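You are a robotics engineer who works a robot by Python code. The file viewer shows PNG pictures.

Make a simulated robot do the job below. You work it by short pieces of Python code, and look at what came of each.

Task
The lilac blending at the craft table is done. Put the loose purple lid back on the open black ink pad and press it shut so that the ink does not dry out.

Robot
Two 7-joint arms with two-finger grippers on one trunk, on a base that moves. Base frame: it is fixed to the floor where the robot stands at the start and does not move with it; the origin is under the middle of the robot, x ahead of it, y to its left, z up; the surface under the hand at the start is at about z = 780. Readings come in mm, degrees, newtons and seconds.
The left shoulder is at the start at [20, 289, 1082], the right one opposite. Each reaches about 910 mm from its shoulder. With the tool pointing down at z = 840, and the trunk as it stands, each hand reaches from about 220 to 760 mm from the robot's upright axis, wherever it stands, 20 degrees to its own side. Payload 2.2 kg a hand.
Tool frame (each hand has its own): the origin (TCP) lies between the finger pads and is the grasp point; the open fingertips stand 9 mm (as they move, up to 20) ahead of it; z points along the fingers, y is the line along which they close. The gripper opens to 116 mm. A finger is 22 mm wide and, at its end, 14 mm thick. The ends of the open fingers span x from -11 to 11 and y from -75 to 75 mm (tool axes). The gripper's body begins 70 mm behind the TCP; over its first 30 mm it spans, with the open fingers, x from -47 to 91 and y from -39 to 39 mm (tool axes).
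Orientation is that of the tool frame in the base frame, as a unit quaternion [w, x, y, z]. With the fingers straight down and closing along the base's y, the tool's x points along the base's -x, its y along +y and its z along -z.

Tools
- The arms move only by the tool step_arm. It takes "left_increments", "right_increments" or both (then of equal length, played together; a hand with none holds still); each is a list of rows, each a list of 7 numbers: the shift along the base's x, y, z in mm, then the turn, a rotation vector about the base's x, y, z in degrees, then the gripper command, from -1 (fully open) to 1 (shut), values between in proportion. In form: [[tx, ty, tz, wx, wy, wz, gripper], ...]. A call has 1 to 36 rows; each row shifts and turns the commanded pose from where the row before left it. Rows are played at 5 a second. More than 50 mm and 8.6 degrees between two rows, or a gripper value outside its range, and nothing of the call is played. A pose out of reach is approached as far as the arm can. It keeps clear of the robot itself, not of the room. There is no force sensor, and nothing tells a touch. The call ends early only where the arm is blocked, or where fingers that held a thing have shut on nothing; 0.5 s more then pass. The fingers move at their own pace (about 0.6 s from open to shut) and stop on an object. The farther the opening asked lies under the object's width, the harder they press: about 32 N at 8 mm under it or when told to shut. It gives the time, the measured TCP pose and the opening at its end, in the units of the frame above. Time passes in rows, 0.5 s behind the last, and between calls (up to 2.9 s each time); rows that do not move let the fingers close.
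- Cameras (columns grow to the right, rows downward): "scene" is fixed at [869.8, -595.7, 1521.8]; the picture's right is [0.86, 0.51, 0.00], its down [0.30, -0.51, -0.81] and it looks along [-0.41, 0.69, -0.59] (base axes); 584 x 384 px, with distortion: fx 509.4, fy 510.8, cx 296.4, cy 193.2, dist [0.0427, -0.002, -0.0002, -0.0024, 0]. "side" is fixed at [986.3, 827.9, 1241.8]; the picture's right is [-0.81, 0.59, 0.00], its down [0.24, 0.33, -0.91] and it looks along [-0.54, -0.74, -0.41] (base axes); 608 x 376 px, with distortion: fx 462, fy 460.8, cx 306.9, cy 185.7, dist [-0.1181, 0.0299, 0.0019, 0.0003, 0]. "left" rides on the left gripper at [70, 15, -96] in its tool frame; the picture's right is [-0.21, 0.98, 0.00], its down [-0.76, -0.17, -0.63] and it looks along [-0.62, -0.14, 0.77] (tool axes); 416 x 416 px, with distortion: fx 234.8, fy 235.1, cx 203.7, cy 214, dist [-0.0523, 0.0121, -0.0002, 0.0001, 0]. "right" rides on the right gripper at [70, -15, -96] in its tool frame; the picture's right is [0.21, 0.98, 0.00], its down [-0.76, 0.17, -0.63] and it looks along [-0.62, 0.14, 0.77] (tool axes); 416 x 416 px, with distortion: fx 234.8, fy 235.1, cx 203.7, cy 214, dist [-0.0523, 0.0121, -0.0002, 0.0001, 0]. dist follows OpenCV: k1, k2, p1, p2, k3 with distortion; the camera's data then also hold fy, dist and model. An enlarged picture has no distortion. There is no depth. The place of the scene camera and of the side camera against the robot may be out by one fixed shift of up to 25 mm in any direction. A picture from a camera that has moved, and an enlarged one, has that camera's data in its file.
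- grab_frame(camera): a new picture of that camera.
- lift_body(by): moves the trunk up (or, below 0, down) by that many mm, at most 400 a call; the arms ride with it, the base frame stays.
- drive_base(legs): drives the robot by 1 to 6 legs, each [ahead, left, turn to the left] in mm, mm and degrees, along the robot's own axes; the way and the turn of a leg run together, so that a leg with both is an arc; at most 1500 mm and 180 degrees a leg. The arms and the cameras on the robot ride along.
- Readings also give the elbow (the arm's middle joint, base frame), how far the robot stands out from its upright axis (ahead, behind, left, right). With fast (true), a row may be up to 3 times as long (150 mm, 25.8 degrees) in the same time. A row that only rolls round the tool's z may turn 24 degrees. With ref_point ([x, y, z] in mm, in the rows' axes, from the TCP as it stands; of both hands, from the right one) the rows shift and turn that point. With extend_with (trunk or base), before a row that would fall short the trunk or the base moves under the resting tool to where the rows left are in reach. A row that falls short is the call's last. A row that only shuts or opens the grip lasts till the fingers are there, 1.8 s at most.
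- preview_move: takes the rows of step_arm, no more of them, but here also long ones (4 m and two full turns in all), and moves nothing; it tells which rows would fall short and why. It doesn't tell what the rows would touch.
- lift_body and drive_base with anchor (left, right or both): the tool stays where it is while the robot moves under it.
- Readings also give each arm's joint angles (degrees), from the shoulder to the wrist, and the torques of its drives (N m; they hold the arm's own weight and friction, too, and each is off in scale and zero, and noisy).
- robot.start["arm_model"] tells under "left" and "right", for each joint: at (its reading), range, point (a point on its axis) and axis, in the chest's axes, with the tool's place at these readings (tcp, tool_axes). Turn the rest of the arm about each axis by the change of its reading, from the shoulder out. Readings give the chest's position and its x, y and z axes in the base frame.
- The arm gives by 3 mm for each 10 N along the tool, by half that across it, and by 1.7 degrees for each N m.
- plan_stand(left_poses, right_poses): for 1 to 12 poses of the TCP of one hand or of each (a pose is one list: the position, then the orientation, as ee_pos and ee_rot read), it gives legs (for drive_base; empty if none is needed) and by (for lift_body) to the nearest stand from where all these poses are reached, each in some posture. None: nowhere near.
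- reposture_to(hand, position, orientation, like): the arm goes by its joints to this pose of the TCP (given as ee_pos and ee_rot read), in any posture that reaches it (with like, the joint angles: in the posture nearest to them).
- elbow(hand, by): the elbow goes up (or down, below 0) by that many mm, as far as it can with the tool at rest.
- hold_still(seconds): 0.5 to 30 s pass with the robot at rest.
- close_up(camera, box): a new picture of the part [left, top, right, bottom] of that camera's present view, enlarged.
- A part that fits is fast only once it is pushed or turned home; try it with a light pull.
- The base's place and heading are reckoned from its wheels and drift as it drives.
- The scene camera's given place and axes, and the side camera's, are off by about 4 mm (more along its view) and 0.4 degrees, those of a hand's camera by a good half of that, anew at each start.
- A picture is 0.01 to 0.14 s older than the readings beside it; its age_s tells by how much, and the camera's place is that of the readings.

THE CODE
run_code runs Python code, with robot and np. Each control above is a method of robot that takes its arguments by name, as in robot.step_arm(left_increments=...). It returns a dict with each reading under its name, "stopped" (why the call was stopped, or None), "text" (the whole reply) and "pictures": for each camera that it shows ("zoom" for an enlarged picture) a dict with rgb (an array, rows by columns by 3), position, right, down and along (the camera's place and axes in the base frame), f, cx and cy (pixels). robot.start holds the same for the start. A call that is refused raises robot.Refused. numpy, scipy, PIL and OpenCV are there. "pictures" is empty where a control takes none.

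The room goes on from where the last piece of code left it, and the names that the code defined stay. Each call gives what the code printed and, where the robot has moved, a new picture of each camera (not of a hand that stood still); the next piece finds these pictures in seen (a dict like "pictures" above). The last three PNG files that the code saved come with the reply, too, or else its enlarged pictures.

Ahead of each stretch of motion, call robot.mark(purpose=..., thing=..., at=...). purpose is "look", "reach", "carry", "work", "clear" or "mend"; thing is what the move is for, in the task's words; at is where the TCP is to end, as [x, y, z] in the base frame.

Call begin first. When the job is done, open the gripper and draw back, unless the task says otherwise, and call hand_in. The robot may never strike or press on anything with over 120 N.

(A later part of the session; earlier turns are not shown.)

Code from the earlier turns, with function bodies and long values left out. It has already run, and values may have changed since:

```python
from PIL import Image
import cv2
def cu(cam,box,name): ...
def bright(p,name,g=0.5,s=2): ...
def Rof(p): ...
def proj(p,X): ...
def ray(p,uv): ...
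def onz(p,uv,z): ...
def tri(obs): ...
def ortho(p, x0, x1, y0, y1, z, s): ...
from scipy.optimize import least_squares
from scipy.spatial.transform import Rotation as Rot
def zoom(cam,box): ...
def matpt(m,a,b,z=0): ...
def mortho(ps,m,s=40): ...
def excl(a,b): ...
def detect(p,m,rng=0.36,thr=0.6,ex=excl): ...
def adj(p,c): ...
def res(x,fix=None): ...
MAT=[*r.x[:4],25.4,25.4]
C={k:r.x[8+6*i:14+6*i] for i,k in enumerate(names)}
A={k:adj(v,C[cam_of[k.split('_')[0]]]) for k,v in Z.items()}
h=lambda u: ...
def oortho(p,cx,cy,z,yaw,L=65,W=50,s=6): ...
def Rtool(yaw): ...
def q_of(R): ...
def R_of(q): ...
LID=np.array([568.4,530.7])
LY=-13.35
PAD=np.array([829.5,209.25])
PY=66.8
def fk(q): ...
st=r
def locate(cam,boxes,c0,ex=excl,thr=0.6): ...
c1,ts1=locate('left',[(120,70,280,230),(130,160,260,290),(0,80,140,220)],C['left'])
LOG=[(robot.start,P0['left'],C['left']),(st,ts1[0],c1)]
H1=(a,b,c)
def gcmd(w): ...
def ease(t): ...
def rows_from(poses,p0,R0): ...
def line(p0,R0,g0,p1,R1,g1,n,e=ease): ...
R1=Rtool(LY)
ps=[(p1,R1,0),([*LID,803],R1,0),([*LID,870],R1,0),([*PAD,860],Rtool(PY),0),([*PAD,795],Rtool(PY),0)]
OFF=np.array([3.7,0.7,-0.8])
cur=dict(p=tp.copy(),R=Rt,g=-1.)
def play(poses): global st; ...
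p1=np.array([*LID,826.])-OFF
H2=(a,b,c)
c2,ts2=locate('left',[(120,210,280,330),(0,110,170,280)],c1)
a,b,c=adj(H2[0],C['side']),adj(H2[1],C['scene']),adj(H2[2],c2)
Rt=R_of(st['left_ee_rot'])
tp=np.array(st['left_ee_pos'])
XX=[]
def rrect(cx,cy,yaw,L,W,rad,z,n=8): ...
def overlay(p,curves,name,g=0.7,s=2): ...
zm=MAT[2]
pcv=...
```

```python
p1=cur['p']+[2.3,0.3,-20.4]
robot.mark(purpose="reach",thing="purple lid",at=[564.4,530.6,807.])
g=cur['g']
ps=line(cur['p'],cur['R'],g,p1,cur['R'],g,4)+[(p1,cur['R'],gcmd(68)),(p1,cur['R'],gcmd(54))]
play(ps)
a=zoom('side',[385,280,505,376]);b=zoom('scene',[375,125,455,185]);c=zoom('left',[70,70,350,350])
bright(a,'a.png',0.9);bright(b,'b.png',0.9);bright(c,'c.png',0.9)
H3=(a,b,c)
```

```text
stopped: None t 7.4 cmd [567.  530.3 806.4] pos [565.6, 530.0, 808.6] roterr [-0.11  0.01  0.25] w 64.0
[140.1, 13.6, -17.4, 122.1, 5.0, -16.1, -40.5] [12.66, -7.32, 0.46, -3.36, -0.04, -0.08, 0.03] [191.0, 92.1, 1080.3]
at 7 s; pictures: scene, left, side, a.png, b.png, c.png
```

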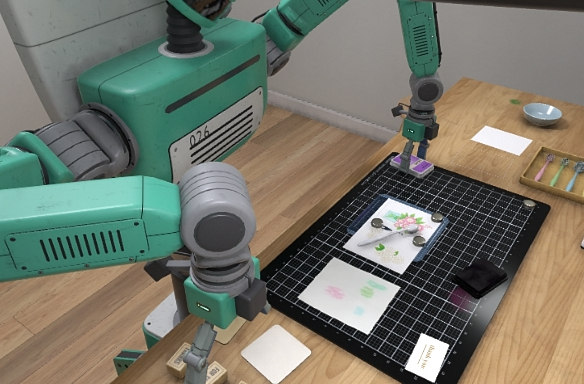

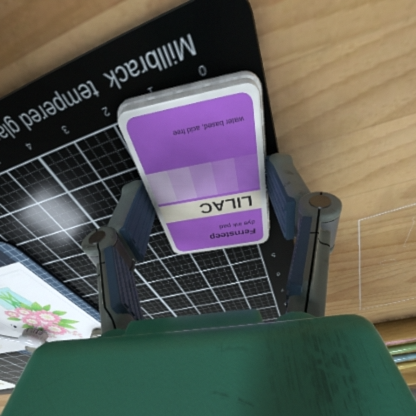

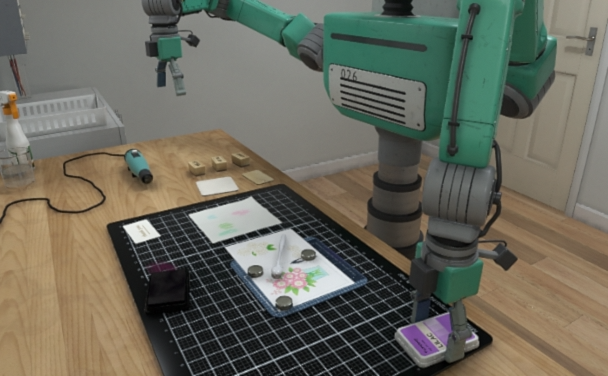

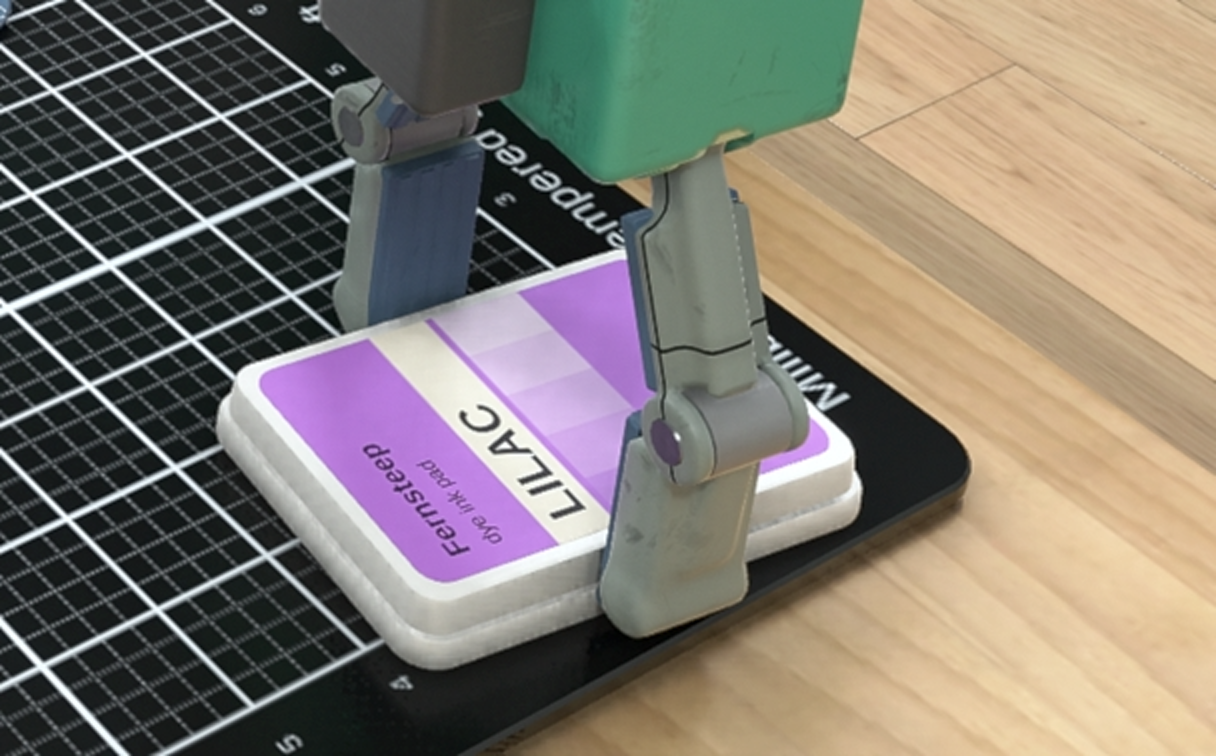

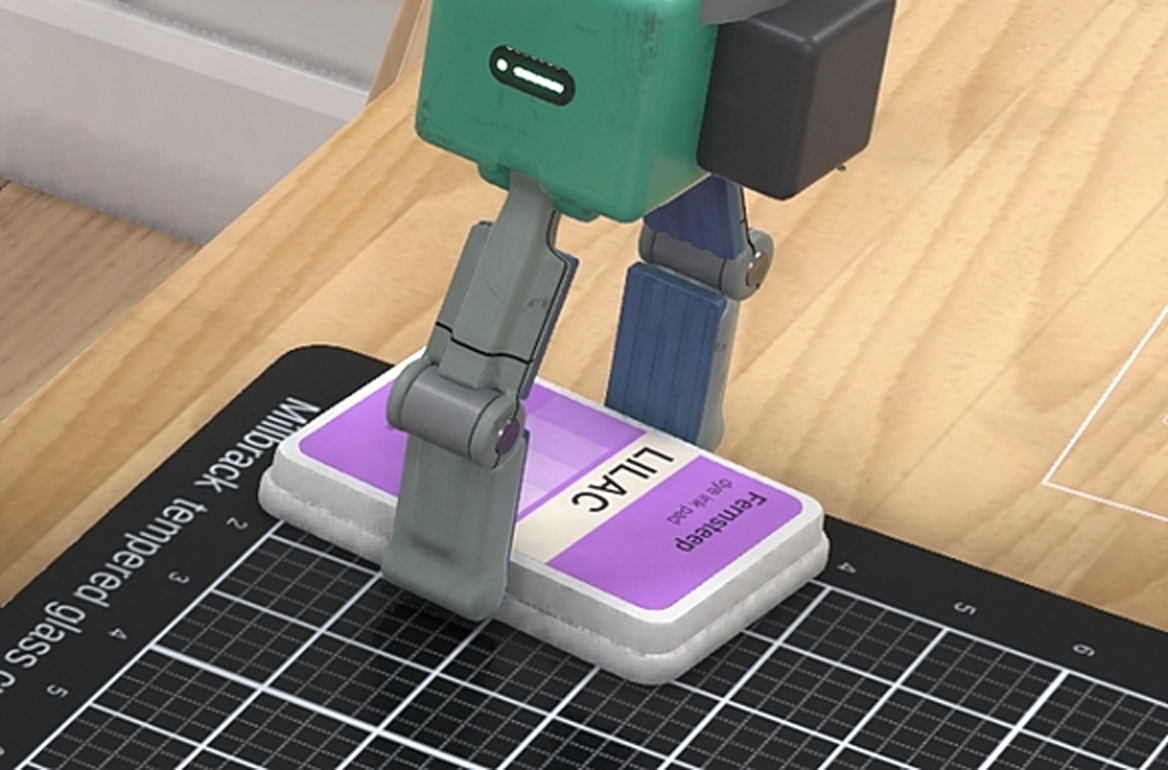

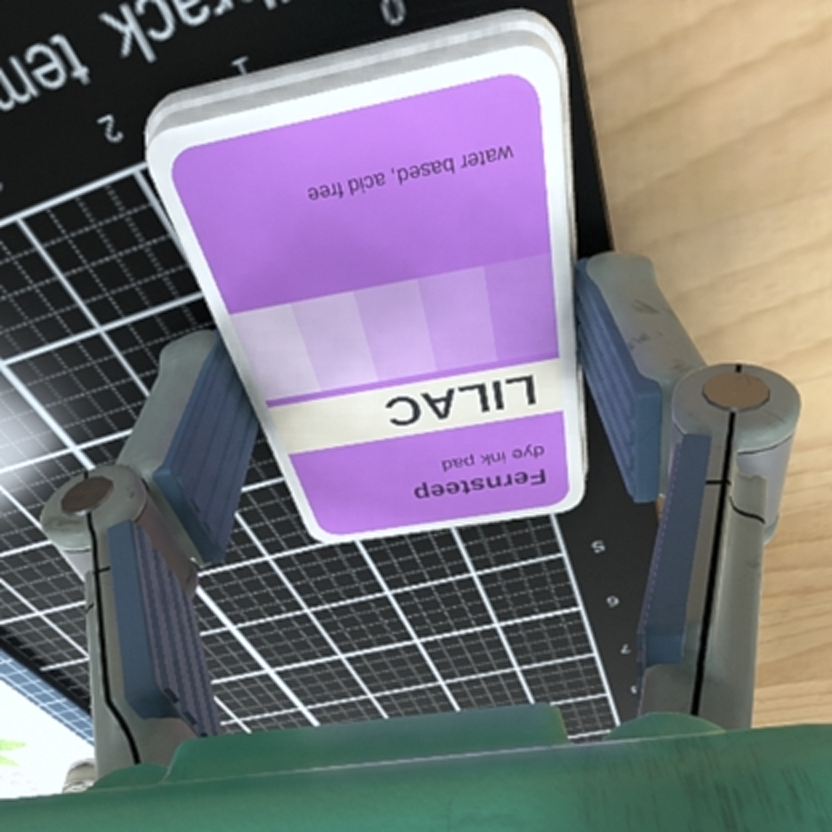

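```python
c3,ts3=locate('left',[(120,220,280,330),(0,110,170,280)],c2)
LOG.append((st,ts3[0],c3))
for s_,p_,c_ in LOG: print(s_['left_ee_pos'],adj(p_,c_)['position'],adj(p_,c_)['position']-s_['left_ee_pos'])
# label template in lid frame
S=8
la,lb=np.meshgrid(np.arange(-46.5,46.5,1/S),np.arange(-30.5,30.5,1/S),indexing='ij')
LP=np.stack([la,lb,0*la],-1)
def lidX(pose,P): return Rot.from_rotvec(np.radians([pose[3],pose[4],0])).apply(Rot.from_euler('z',pose[5],degrees=True).apply(P.reshape(-1,3))).reshape(P.shape)+pose[:3]
def lidimg(p,pose):
    uv=proj(p,lidX(pose,LP)).astype(np.float32)
    return cv2.remap(p['rgb'],uv[...,0],uv[...,1],cv2.INTER_CUBIC)
pose0=np.array([*LID,797.5,0,0,LY])
TPL=lidimg(adj(H2[2],c2),pose0)
tg=cv2.GaussianBlur(TPL[...,1].astype(np.float32),(0,0),1.5)
FP=[(35,20),(35,12),(35,4),(35,-2),(29,20),(29,12),(29,5),(12,20),(12,12),(12,4),(12,-3),(-34,20),(-34,12),(-34,4),(-34,-4),(41,25),(41,-25),(-41,25),(-41,-25),(17,-25.5),(5,-25.5),(17,25.5),(5,25.5)]
def lidmatch(p,pose,R=3,thr=0.85):
    out=[];w=int(4.5*S);n=w+int(R*S);g=p['rgb'][...,1].astype(np.float32)
    for fa,fb in FP:
        i=int(round((fa+46.5)*S));j=int(round((fb+30.5)*S));t=tg[i-w:i+w+1,j-w:j+w+1]
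        aa,bb=np.meshgrid(fa+np.arange(-n,n+1)/S,fb+np.arange(-n,n+1)/S,indexing='ij')
        uv=proj(p,lidX(pose,np.stack([aa,bb,0*aa],-1))).astype(np.float32)
        im=cv2.GaussianBlur(cv2.remap(g,uv[...,0],uv[...,1],cv2.INTER_CUBIC),(0,0),1.0)
        r=cv2.matchTemplate(im,t,cv2.TM_CCOEFF_NORMED);i,j=np.unravel_index(r.argmax(),r.shape)
        if r[i,j]<thr or i in(0,r.shape[0]-1) or j in (0,r.shape[1]-1): continue
        di=0.5*(r[i-1,j]-r[i+1,j])/(r[i-1,j]-2*r[i,j]+r[i+1,j]); dj=0.5*(r[i,j-1]-r[i,j+1])/(r[i,j-1]-2*r[i,j]+r[i,j+1])
        out.append((fa,fb,0,*proj(p,lidX(pose,np.array([fa+(i+di+w-n)/S,fb+(j+dj+w-n)/S,0])))))
    return np.array(out).reshape(-1,5)
def lidfit(ps,pose,R=4):
    pose=np.array(pose,float)
    for it in range(3):
        ms=[lidmatch(p,pose,R if it==0 else 1.5) for p in ps]
        f=lambda x:np.concatenate([(proj(p,lidX(x,m[:,:3]))-m[:,3:]).ravel() for p,m in zip(ps,ms) if len(m)])
        rr=least_squares(f,pose,loss='soft_l1',f_scale=0.5);pose=rr.x
    print('lid',[len(m) for m in ms],pose,'res',np.median(abs(rr.fun)).round(2));return pose
a,b,c=adj(H3[0],C['side']),adj(H3[1],C['scene']),adj(H3[2],c3)
lidfit([A['sd_lid'],A['sc_lid']],pose0)
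lidfit([a,b],pose0);lidfit([c],pose0);pose3=lidfit([a,b,c],pose0)
for n,o in[('+y,-x top',[(b,h((627,268))),(c,h((637,387)))]),('-y,-x top',[(a,h((485,146))),(c,h((172,463)))]),
  ('pin+y +x',[(a,h((664,441))),(b,h((757,267)))]),('pin-y +x',[(a,h((350,128))),(b,h((507,437)))])]:
    X,e=tri(o);print(n,X,e)
```

```text
left [14, 7] [ 2.01  0.25 -1.41 -0.26  0.15  0.21] med res 0.04706773312381074
[339.1, 407.2, 1008.8] [ 271.75  422.32 1104.42] [-67.35  15.12  95.62]
[521.5, 503.0, 1008.4] [ 454.47  516.8  1104.86] [-67.03  13.8   96.46]
[562.1, 530.3, 827.4] [500.56 560.27 922.08] [-61.54  29.97  94.68]
[565.6, 530.0, 808.6] [504.31 560.55 904.09] [-61.29  30.55  95.49]
lid [23, 23] [568.49 530.74 797.41   0.04   0.06 -13.36] res 0.13
lid [16, 17] [568.05 530.92 798.25   0.14  -0.   -13.17] res 0.06
lid [22] [567.87 530.92 798.39   0.06   0.07 -13.19] res 0.02
lid [16, 17, 22] [568.   530.9  798.21   0.08  -0.04 -13.16] res 0.08
+y,-x top [566.98 566.69 828.92] [0.2, 0.2]
-y,-x top [551.03 499.89 829.87] [0.8, 0.8]
pin+y +x [592.39 571.66 834.45] [0.1, 0.1]
pin-y +x [571.59 483.72 834.12] [0.0, 0.0]
at 7 s; pictures: 057_zoom.png, 058_zoom.png
```

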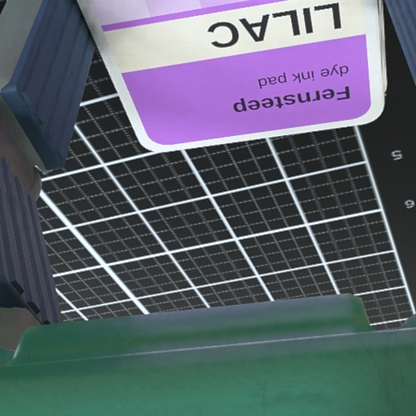

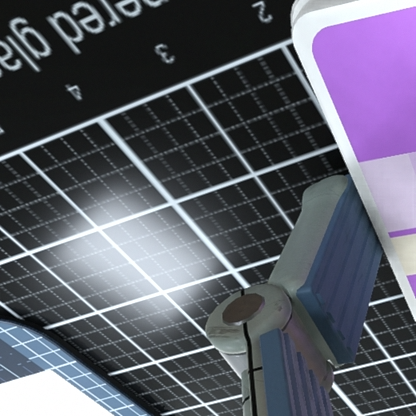

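```python
p0=cur['p'].copy();R0=cur['R'];g=cur['g']
d=np.array([260.2,-320.05]);n=22;ps=[]
for i in range(1,n+1):
    t=i/n
    s=ease(np.clip((t-0.08)/0.84,0,1))
    z=75*ease(min(1,t/0.33))-48*ease(np.clip((t-0.66)/0.34,0,1))
    ps.append((p0+[*(d*s),z],Rot.from_euler('z',79.96*s,degrees=True)*R0,g))
rows=np.array(rows_from(ps,p0,R0));print(np.linalg.norm(rows[:,:3],axis=1).max(),abs(rows[:,5]).max())
pv=robot.preview_move(left_increments=rows.tolist())['text'];print(pv)
assert 'every row' in pv
robot.mark(purpose="carry",thing="purple lid",at=[825.8,210.,835.5])
play(ps)
def look_pad(show=True):
    a=zoom('side',[110,235,230,330]);b=zoom('scene',[435,235,525,305]);c=zoom('left',[70,50,350,330])
    if show: bright(a,'a.png',0.6);bright(b,'b.png',0.6);bright(c,'c.png',0.7)
    return adj(a,C['side']),adj(b,C['scene']),c
a,b,c=look_pad()
```

```text
33.34944060747632 6.464920307979855
every row is in reach
stopped: None t 12.3 cmd [827.2  210.25 833.4 ] pos [827.0, 211.0, 835.5] roterr [ 0.03 -0.25 -0.02] w 64.0
[115.8, -15.0, 5.3, 58.8, 1.9, -55.6, 80.7] [19.18, 4.91, 0.49, -6.73, 0.05, 0.0, -0.07] [191.3, 89.1, 1081.2]
at 12 s; pictures: scene, left, side, a.png, b.png, c.png
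```

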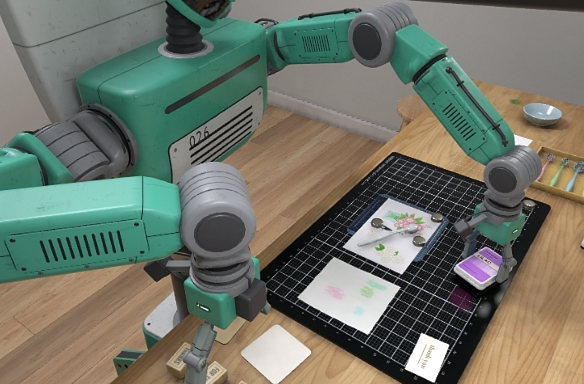

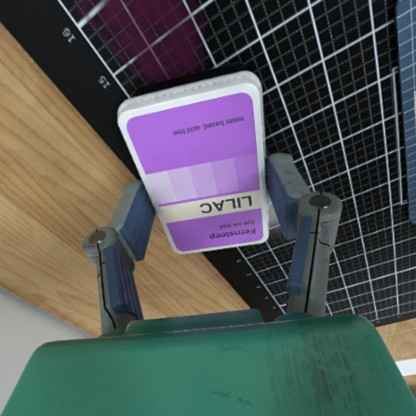

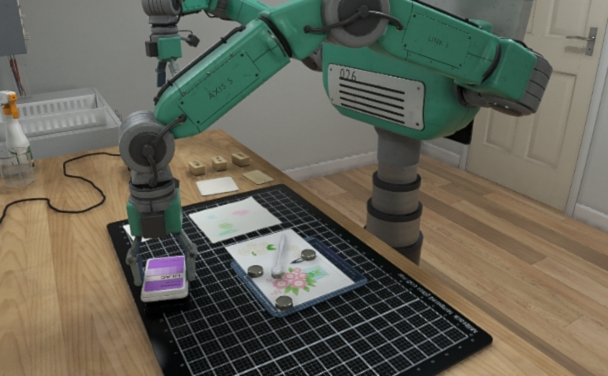

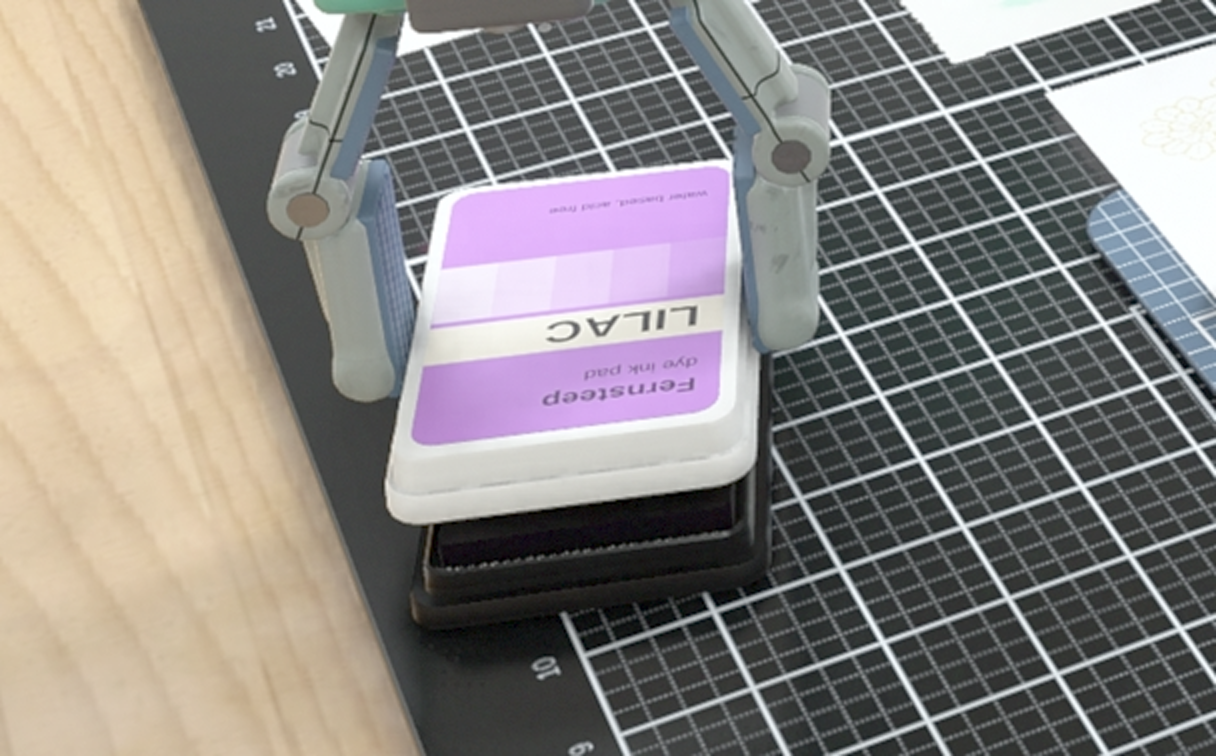

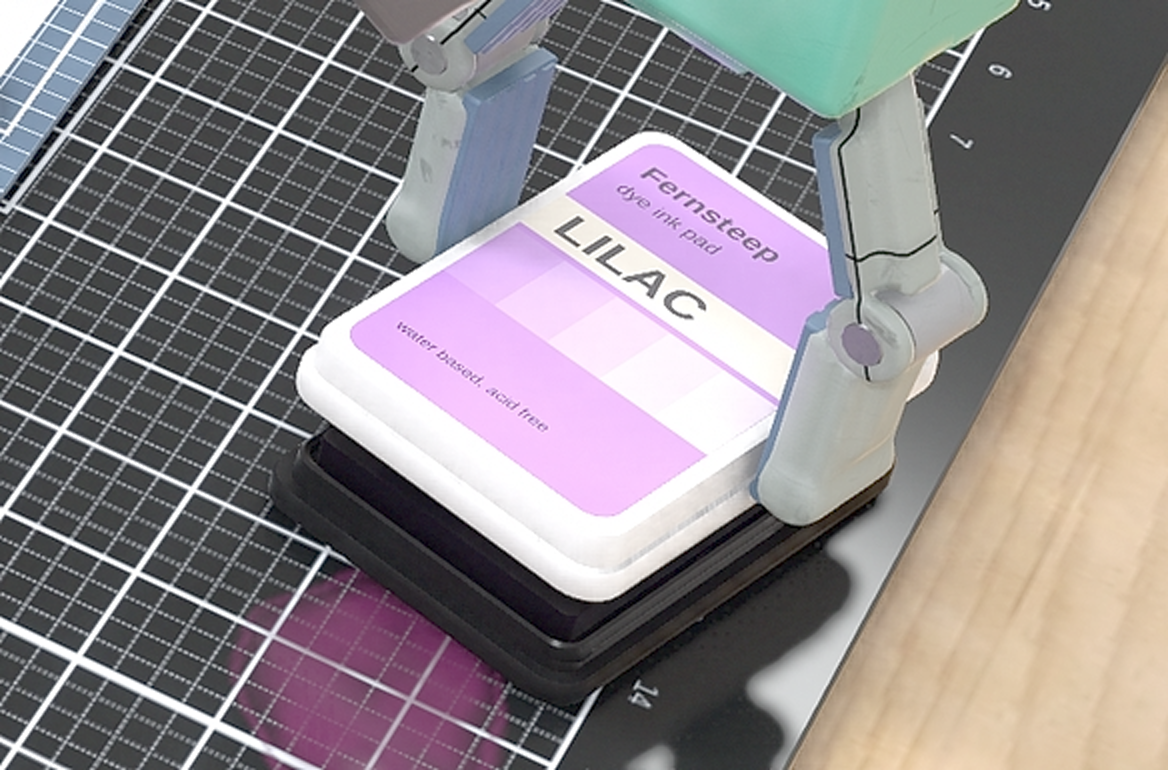

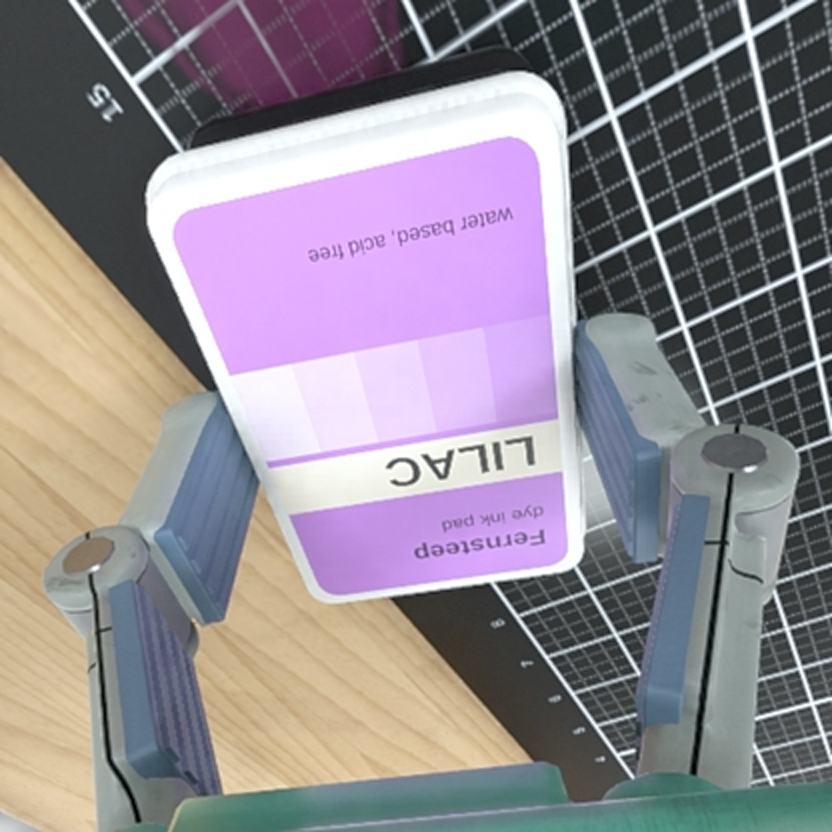

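```python
pose4=lidfit([a,b],[*PAD,825,0,0,PY])
print('err',pose4[:2]-PAD,pose4[5]-PY)
def jac(q):
    J=np.zeros((6,7));t0,R0_,_=fk(q)
    for i in range(7):
        q2=np.array(q,float);q2[i]+=0.01;t,R,_=fk(q2)
        J[:3,i]=(t-t0)/1000/np.radians(0.01);J[3:,i]=Rot.from_matrix(R@np.linalg.inv(R0_)).as_rotvec()/np.radians(0.01)
    return J
print(jac(st['left_joint angles'])[:3])
tq0=np.array(st['left_joint torques']);st4=st
r=robot.grab_frame(camera='side');print(r['text'])
pcv=[rrect(*PAD,PY,92,60.5,5,zm+11.5),rrect(*PAD,PY,99,67,7,zm+5),rrect(*PAD,PY,99,67,7,zm),rrect(*pose4[:2],pose4[5],95,63,6,pose4[2]),rrect(*pose4[:2],pose4[5],100,68,8,pose4[2]-13.3)]
overlay(a,pcv,'a.png',0.6);overlay(b,pcv,'b.png',0.6)
```

```text
lid [21, 16] [830.14 209.7  824.5    0.1    0.01  66.5 ] res 0.06
err [0.64 0.45] -0.30093526424182926
[[ 0.24  0.16 -0.14 -0.35 -0.04  0.2   0.  ]
 [ 0.    0.45 -0.47  0.11 -0.17 -0.05  0.  ]
 [ 0.62  0.08 -0.01 -0.3  -0.    0.    0.  ]]
taken
at 12 s; pictures: a.png, b.png
```

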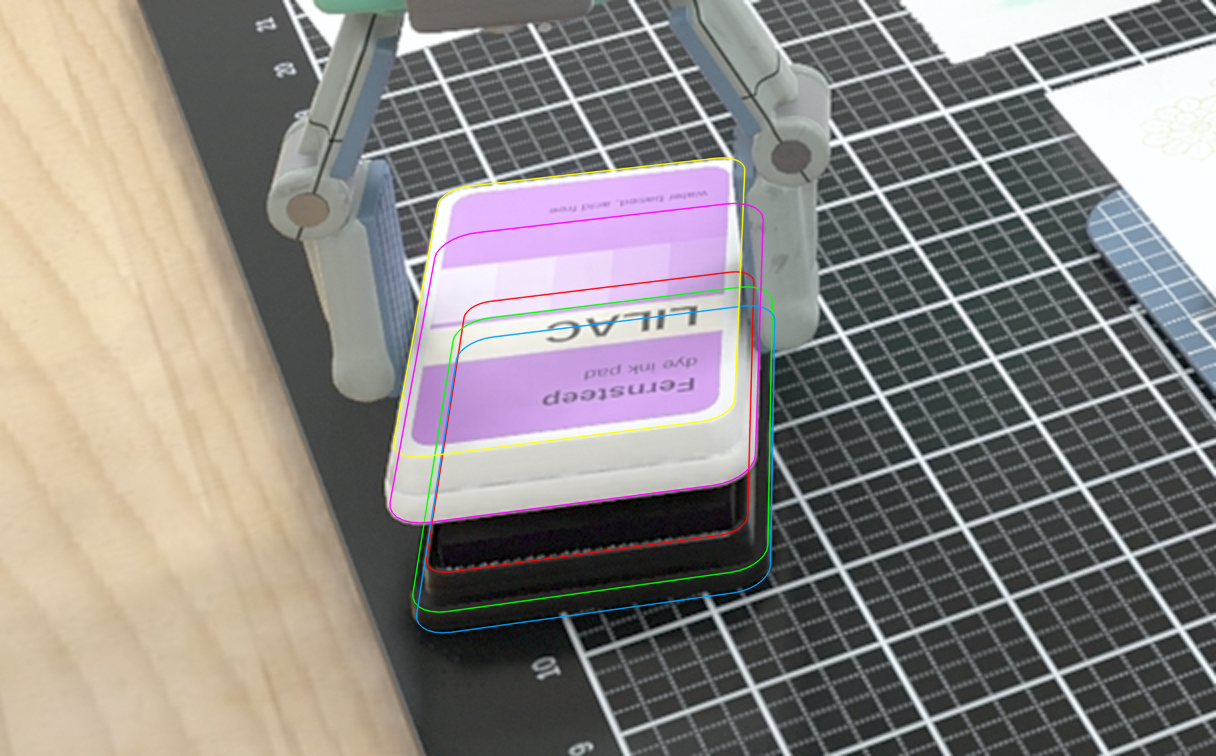

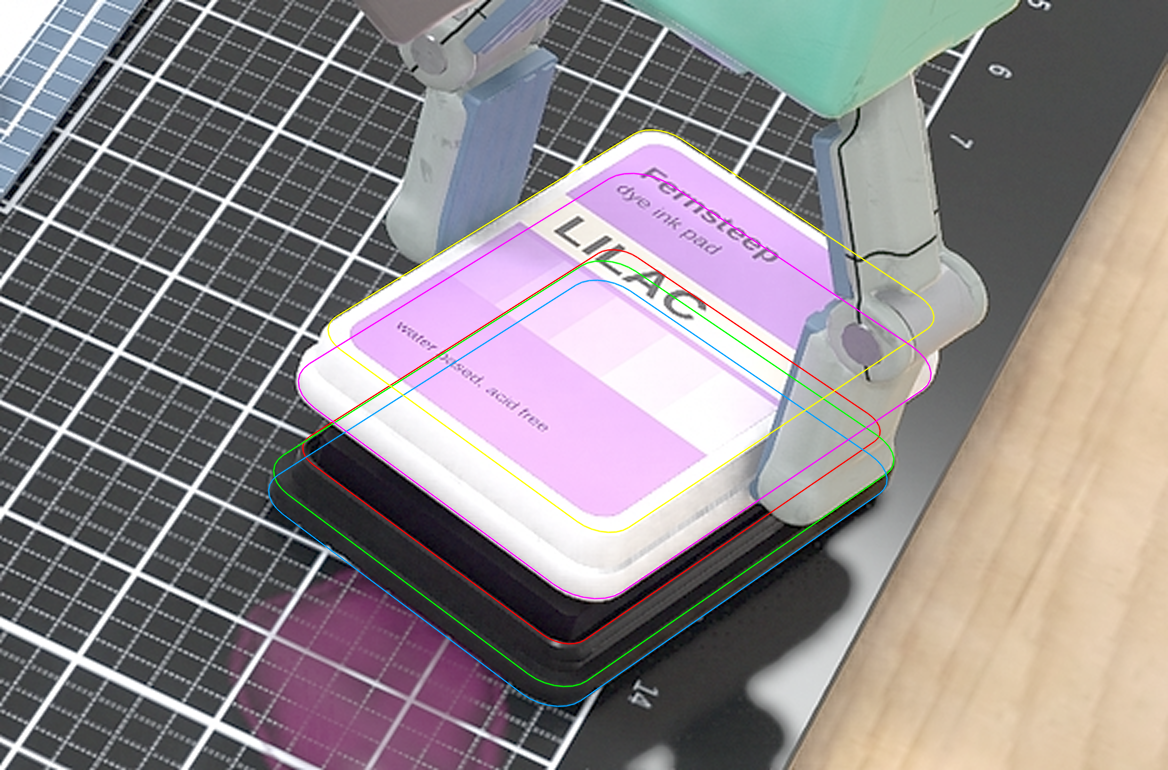

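```python
robot.mark(purpose="carry",thing="purple lid",at=[826.4,210.5,813.5])
p0=cur['p'].copy();R1=Rot.from_euler('z',0.3,degrees=True)*cur['R'];g=cur['g']
ps=[(p0+[-0.6,-0.45,-z],R1,g) for z in (3,8,13,17,20,22)]
play(ps)
a,b,c=look_pad()
pose5=lidfit([a,b],[*PAD,804,0,0,PY]);print('err',pose5[:2]-PAD,pose5[5]-PY)
print(np.array(st['left_joint torques'])-tq0)
```

```text
stopped: None t 13.8 cmd [826.6 209.8 811.4] pos [826.2, 211.7, 818.0] roterr [-0.23 -1.11  0.09] w 64.0
[114.2, -15.2, 5.0, 58.8, 2.1, -53.3, 81.0] [13.48, 3.13, 1.56, -3.6, -0.03, 0.27, -0.08] [189.8, 89.5, 1081.3]
lid [0, 17] [829.4  207.58 809.18  -0.21  -0.76  66.94] res 0.04
err [-0.1  -1.67] 0.13556931258574423
[-5.7  -1.78  1.07  3.13 -0.08  0.27 -0.01]
at 14 s; pictures: scene, left, side, a.png, b.png, c.png
```

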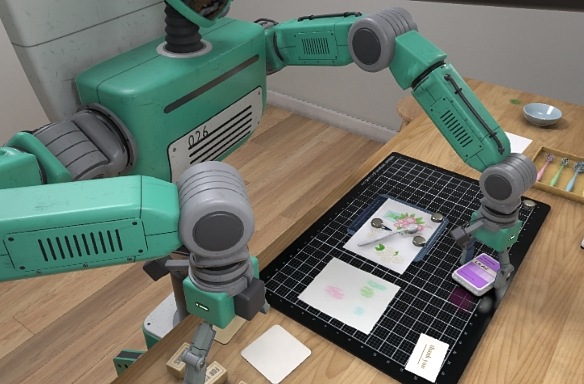

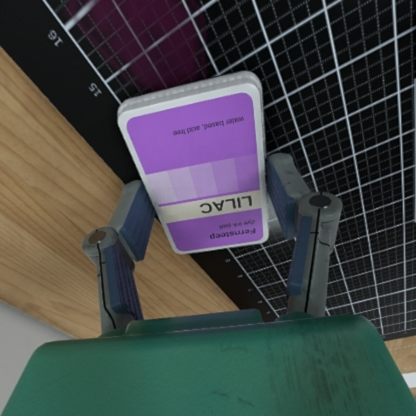

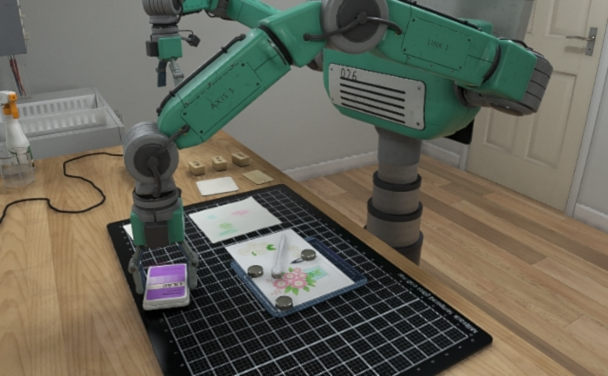

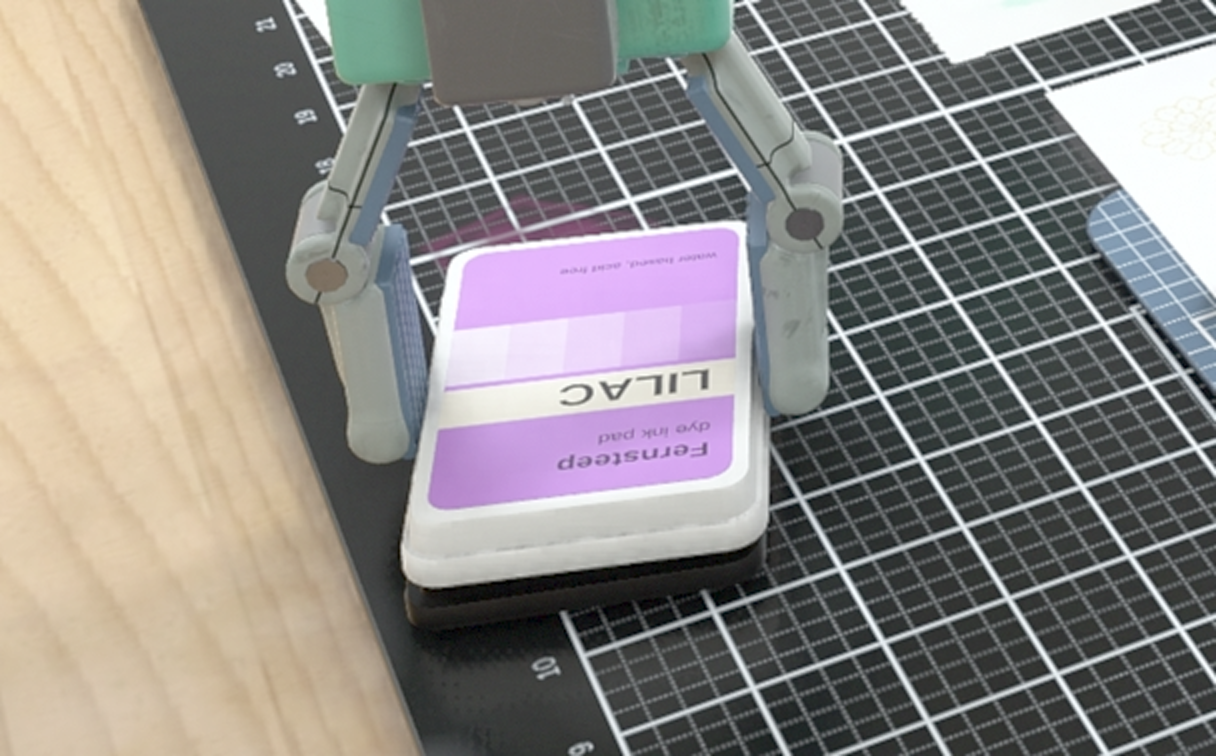

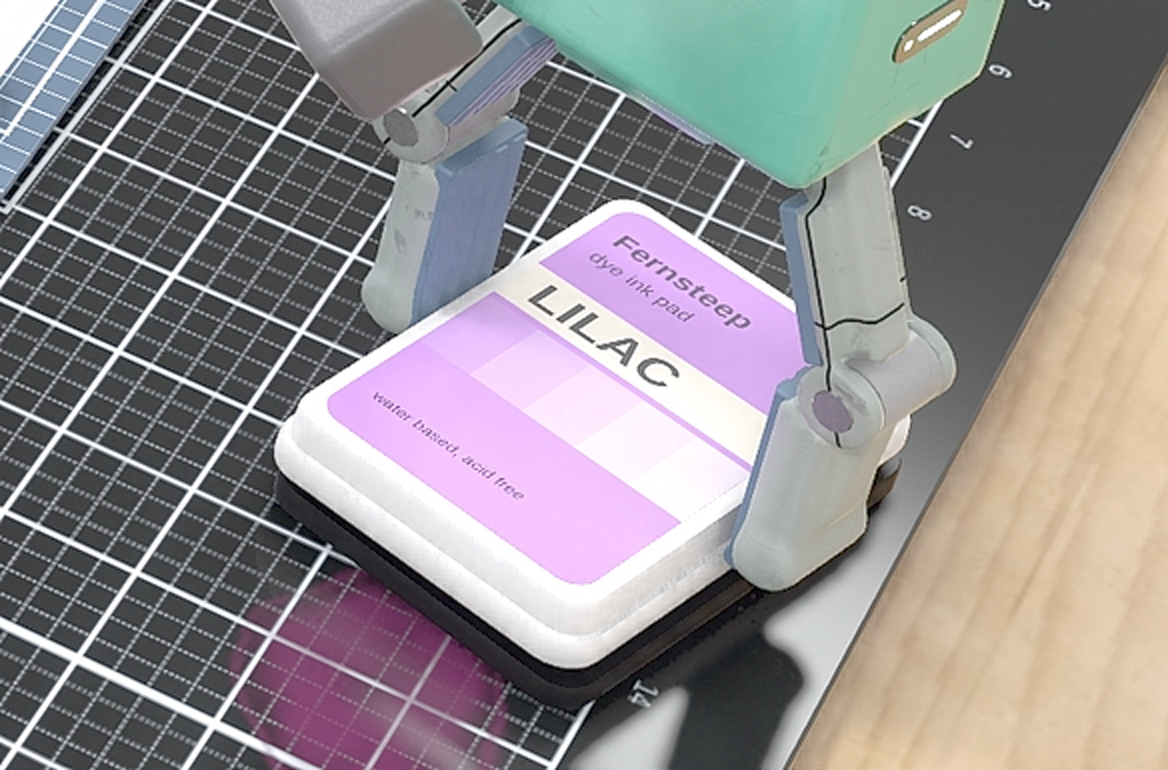

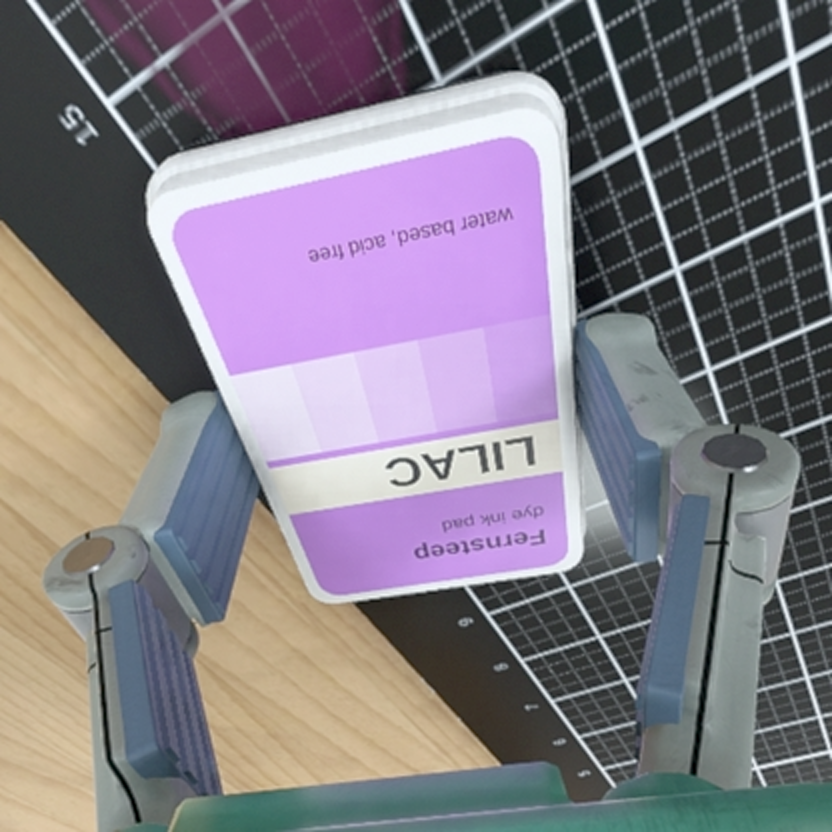

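```python
pose5=lidfit([a,b],[*PAD,807.5,0,-0.7,PY]);print('err',pose5[:2]-PAD,pose5[5]-PY)
def ovl(a,b,pose,pad=None):
    pad=[*PAD,PY,0] if pad is None else pad
    pcv=[rrect(*pad[:3],99,67,7,zm+5+pad[3]),rrect(*pad[:3],99,67,7,zm+pad[3]),lidX(pose,rrect(0,0,0,100,68,8,-13.3))]
    overlay(a,pcv,'a.png',0.5);overlay(b,pcv,'b.png',0.5)
a2=adj(zoom('side',[125,250,210,325]),C['side']);b2=adj(zoom('scene',[440,245,520,310]),C['scene'])
ovl(a2,b2,pose5)
bright(a2,'c.png',0.5)
```

```text
lid [21, 17] [829.29 208.71 808.22  -0.24  -0.71  66.93] res 0.07
err [-0.21 -0.54] 0.12691122813789946
at 14 s; pictures: a.png, b.png, c.png
```

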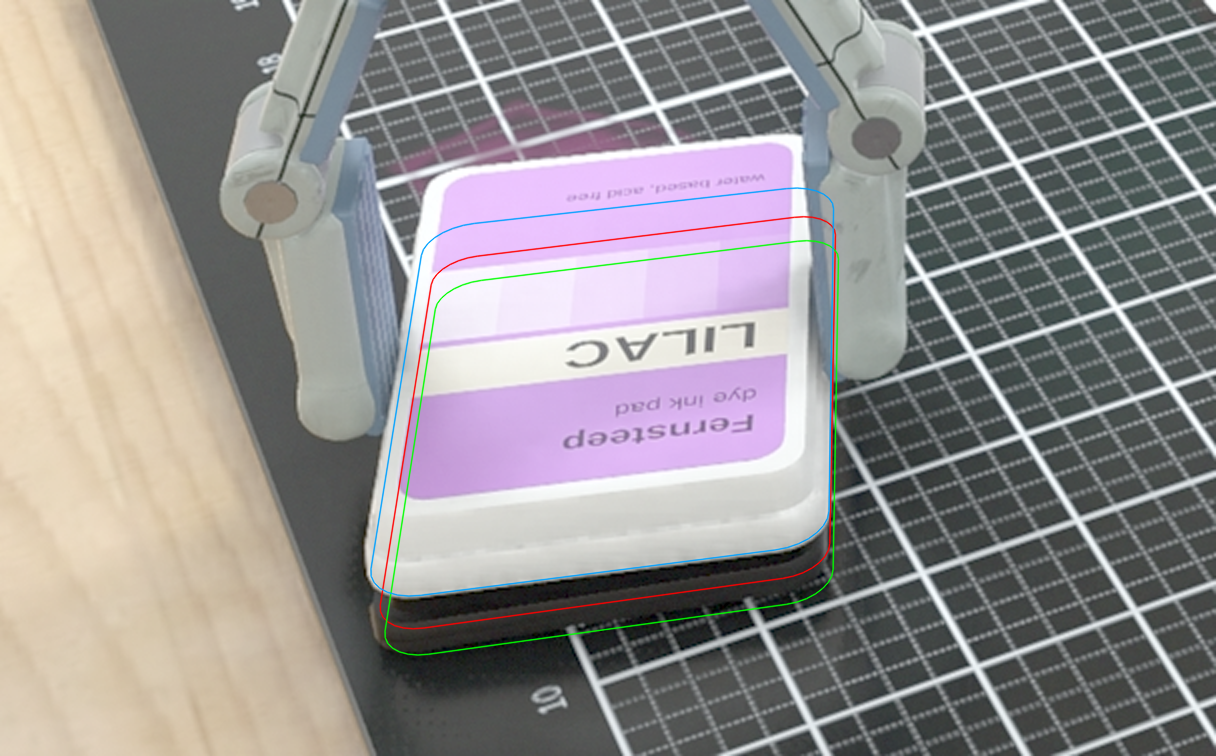

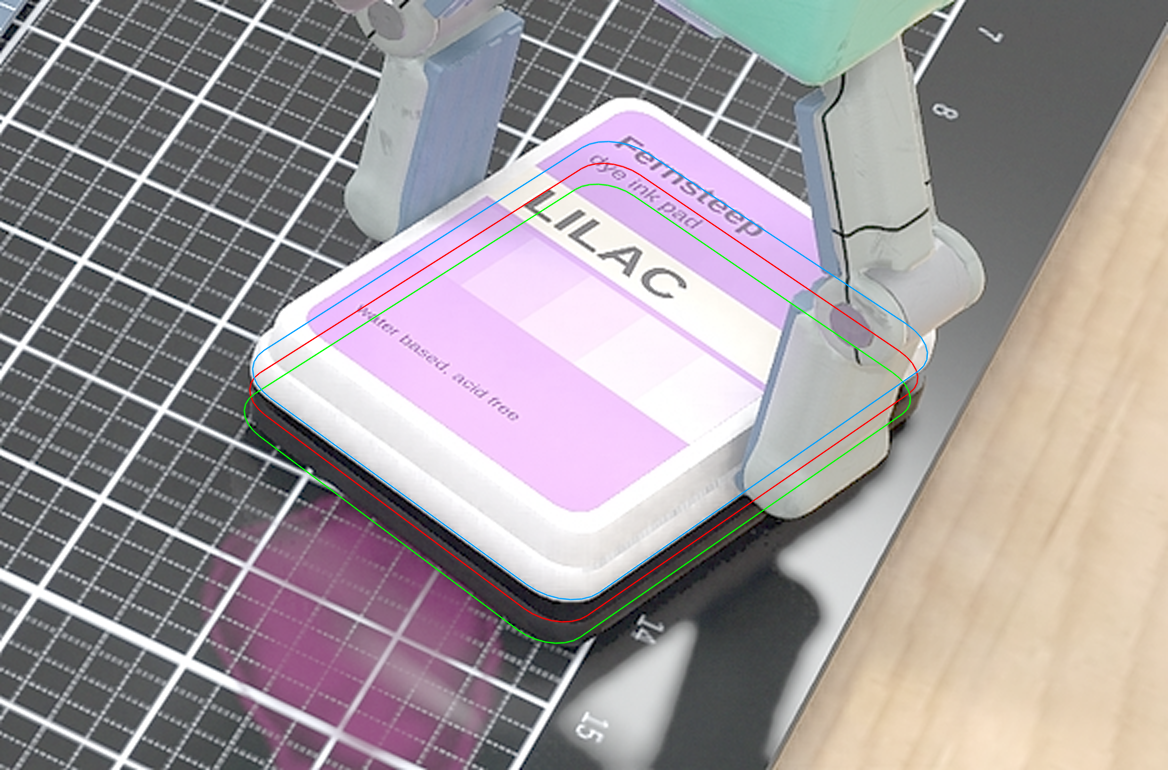

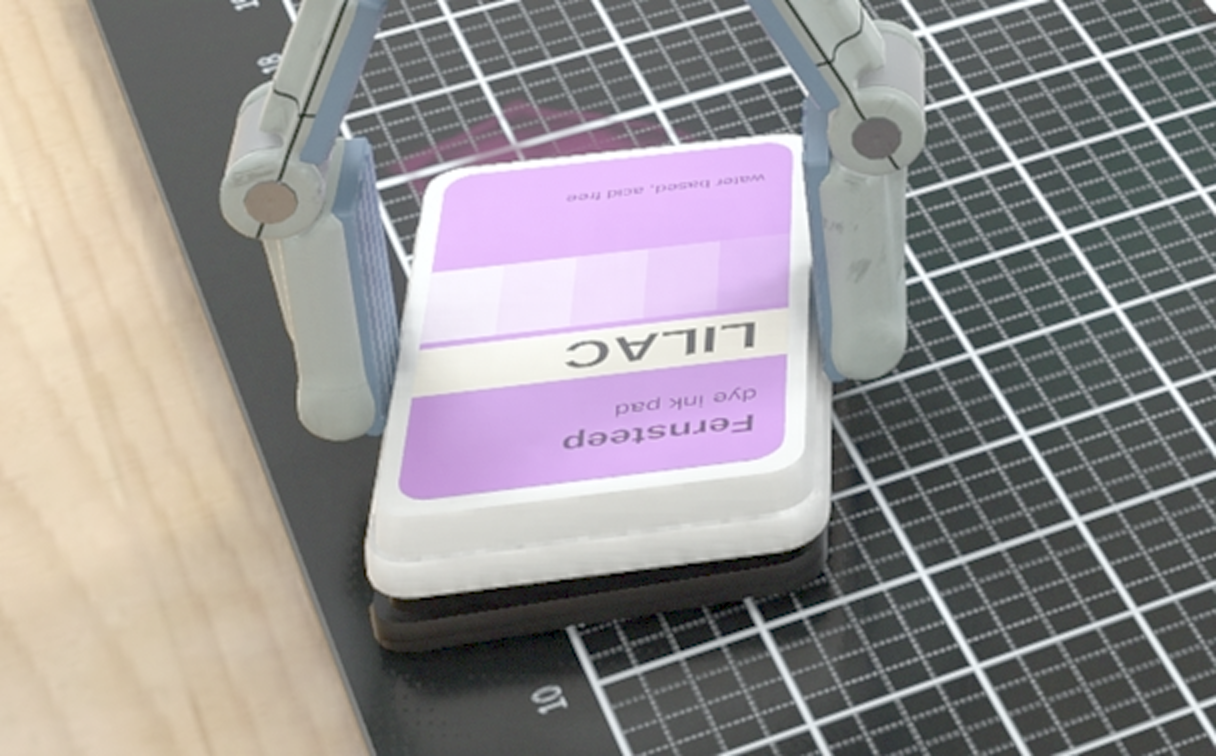

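```python
def crop(p,X,r=45,s=5,g=0.45):
    u=proj(p,X);M=np.array([[1/s,0,u[0]-r],[0,1/s,u[1]-r]],np.float32)
    im=cv2.warpAffine(p['rgb'],M,(2*r*s,2*r*s),flags=cv2.INTER_CUBIC|cv2.WARP_INVERSE_MAP)
    im=(255*(im/255.)**g).astype(np.uint8)
    for k in range(0,2*r*s,50):
        for l in range(0,2*r*s,50): cv2.circle(im,(k,l),1,(255,0,0),-1)
    return im
def padpt(l,w,z): return Rot.from_euler('z',PY,degrees=True).apply([l,w,0])+[*PAD,zm+z]
rows_=[]
for (s_,c_) in[(A['sd_pad'],A['sc_pad']),(a2,b2)]:
    rows_.append(np.hstack([crop(s_,padpt(47,-31,6),40),crop(s_,padpt(47,31,6),40),crop(c_,padpt(-47,31,6),40),crop(c_,padpt(-47,-31,6),40)]))
Image.fromarray(np.vstack(rows_)).save('a.png')
```

```text
at 14 s; pictures: a.png
```

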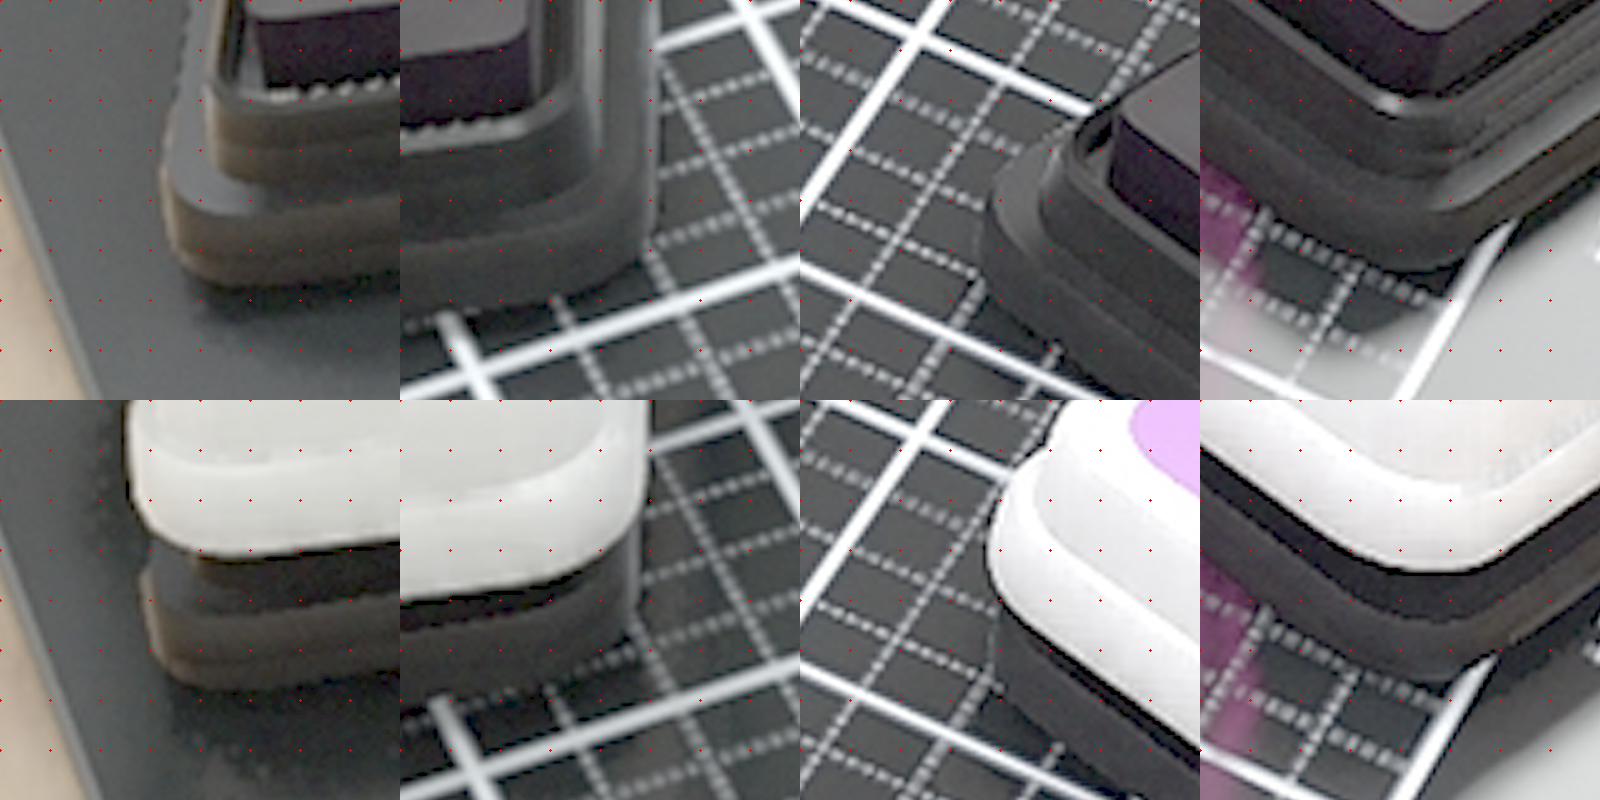

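```python
d=zoom('right',[346,225,416,295]);bright(d,'c.png',0.5,3)
def edge_view(p,l0,l1,w0,w1,z,s=14,g=0.45):
    L,W=np.meshgrid(np.arange(l0,l1,np.sign(l1-l0)/s),np.arange(w0,w1,np.sign(w1-w0)/s),indexing='ij')
    X=Rot.from_euler('z',PY,degrees=True).apply(np.stack([L,W,0*L],-1).reshape(-1,3)).reshape(L.shape+(3,))+[*PAD,zm+z]
    uv=proj(p,X).astype(np.float32);im=cv2.remap(p['rgb'],uv[...,0],uv[...,1],cv2.INTER_CUBIC)
    im=(255*(im/255.)**g).astype(np.uint8)
    i=int(abs(np.sign(l1)*49.5-l0)*s);im[i,::6]=(255,0,0)
    for w in(-33.5,33.5): im[::6,int(abs(w-w0)*s)]=(255,0,0)
    return im
Image.fromarray(np.vstack([edge_view(p,25,58,-45,45,0) for p in(A['sd_pad'],a2)])).save('a.png')
Image.fromarray(np.vstack([edge_view(p,-25,-58,45,-45,0) for p in(A['sc_pad'],b2)])).save('b.png')
```

```text
at 14 s; pictures: c.png, a.png, b.png
```

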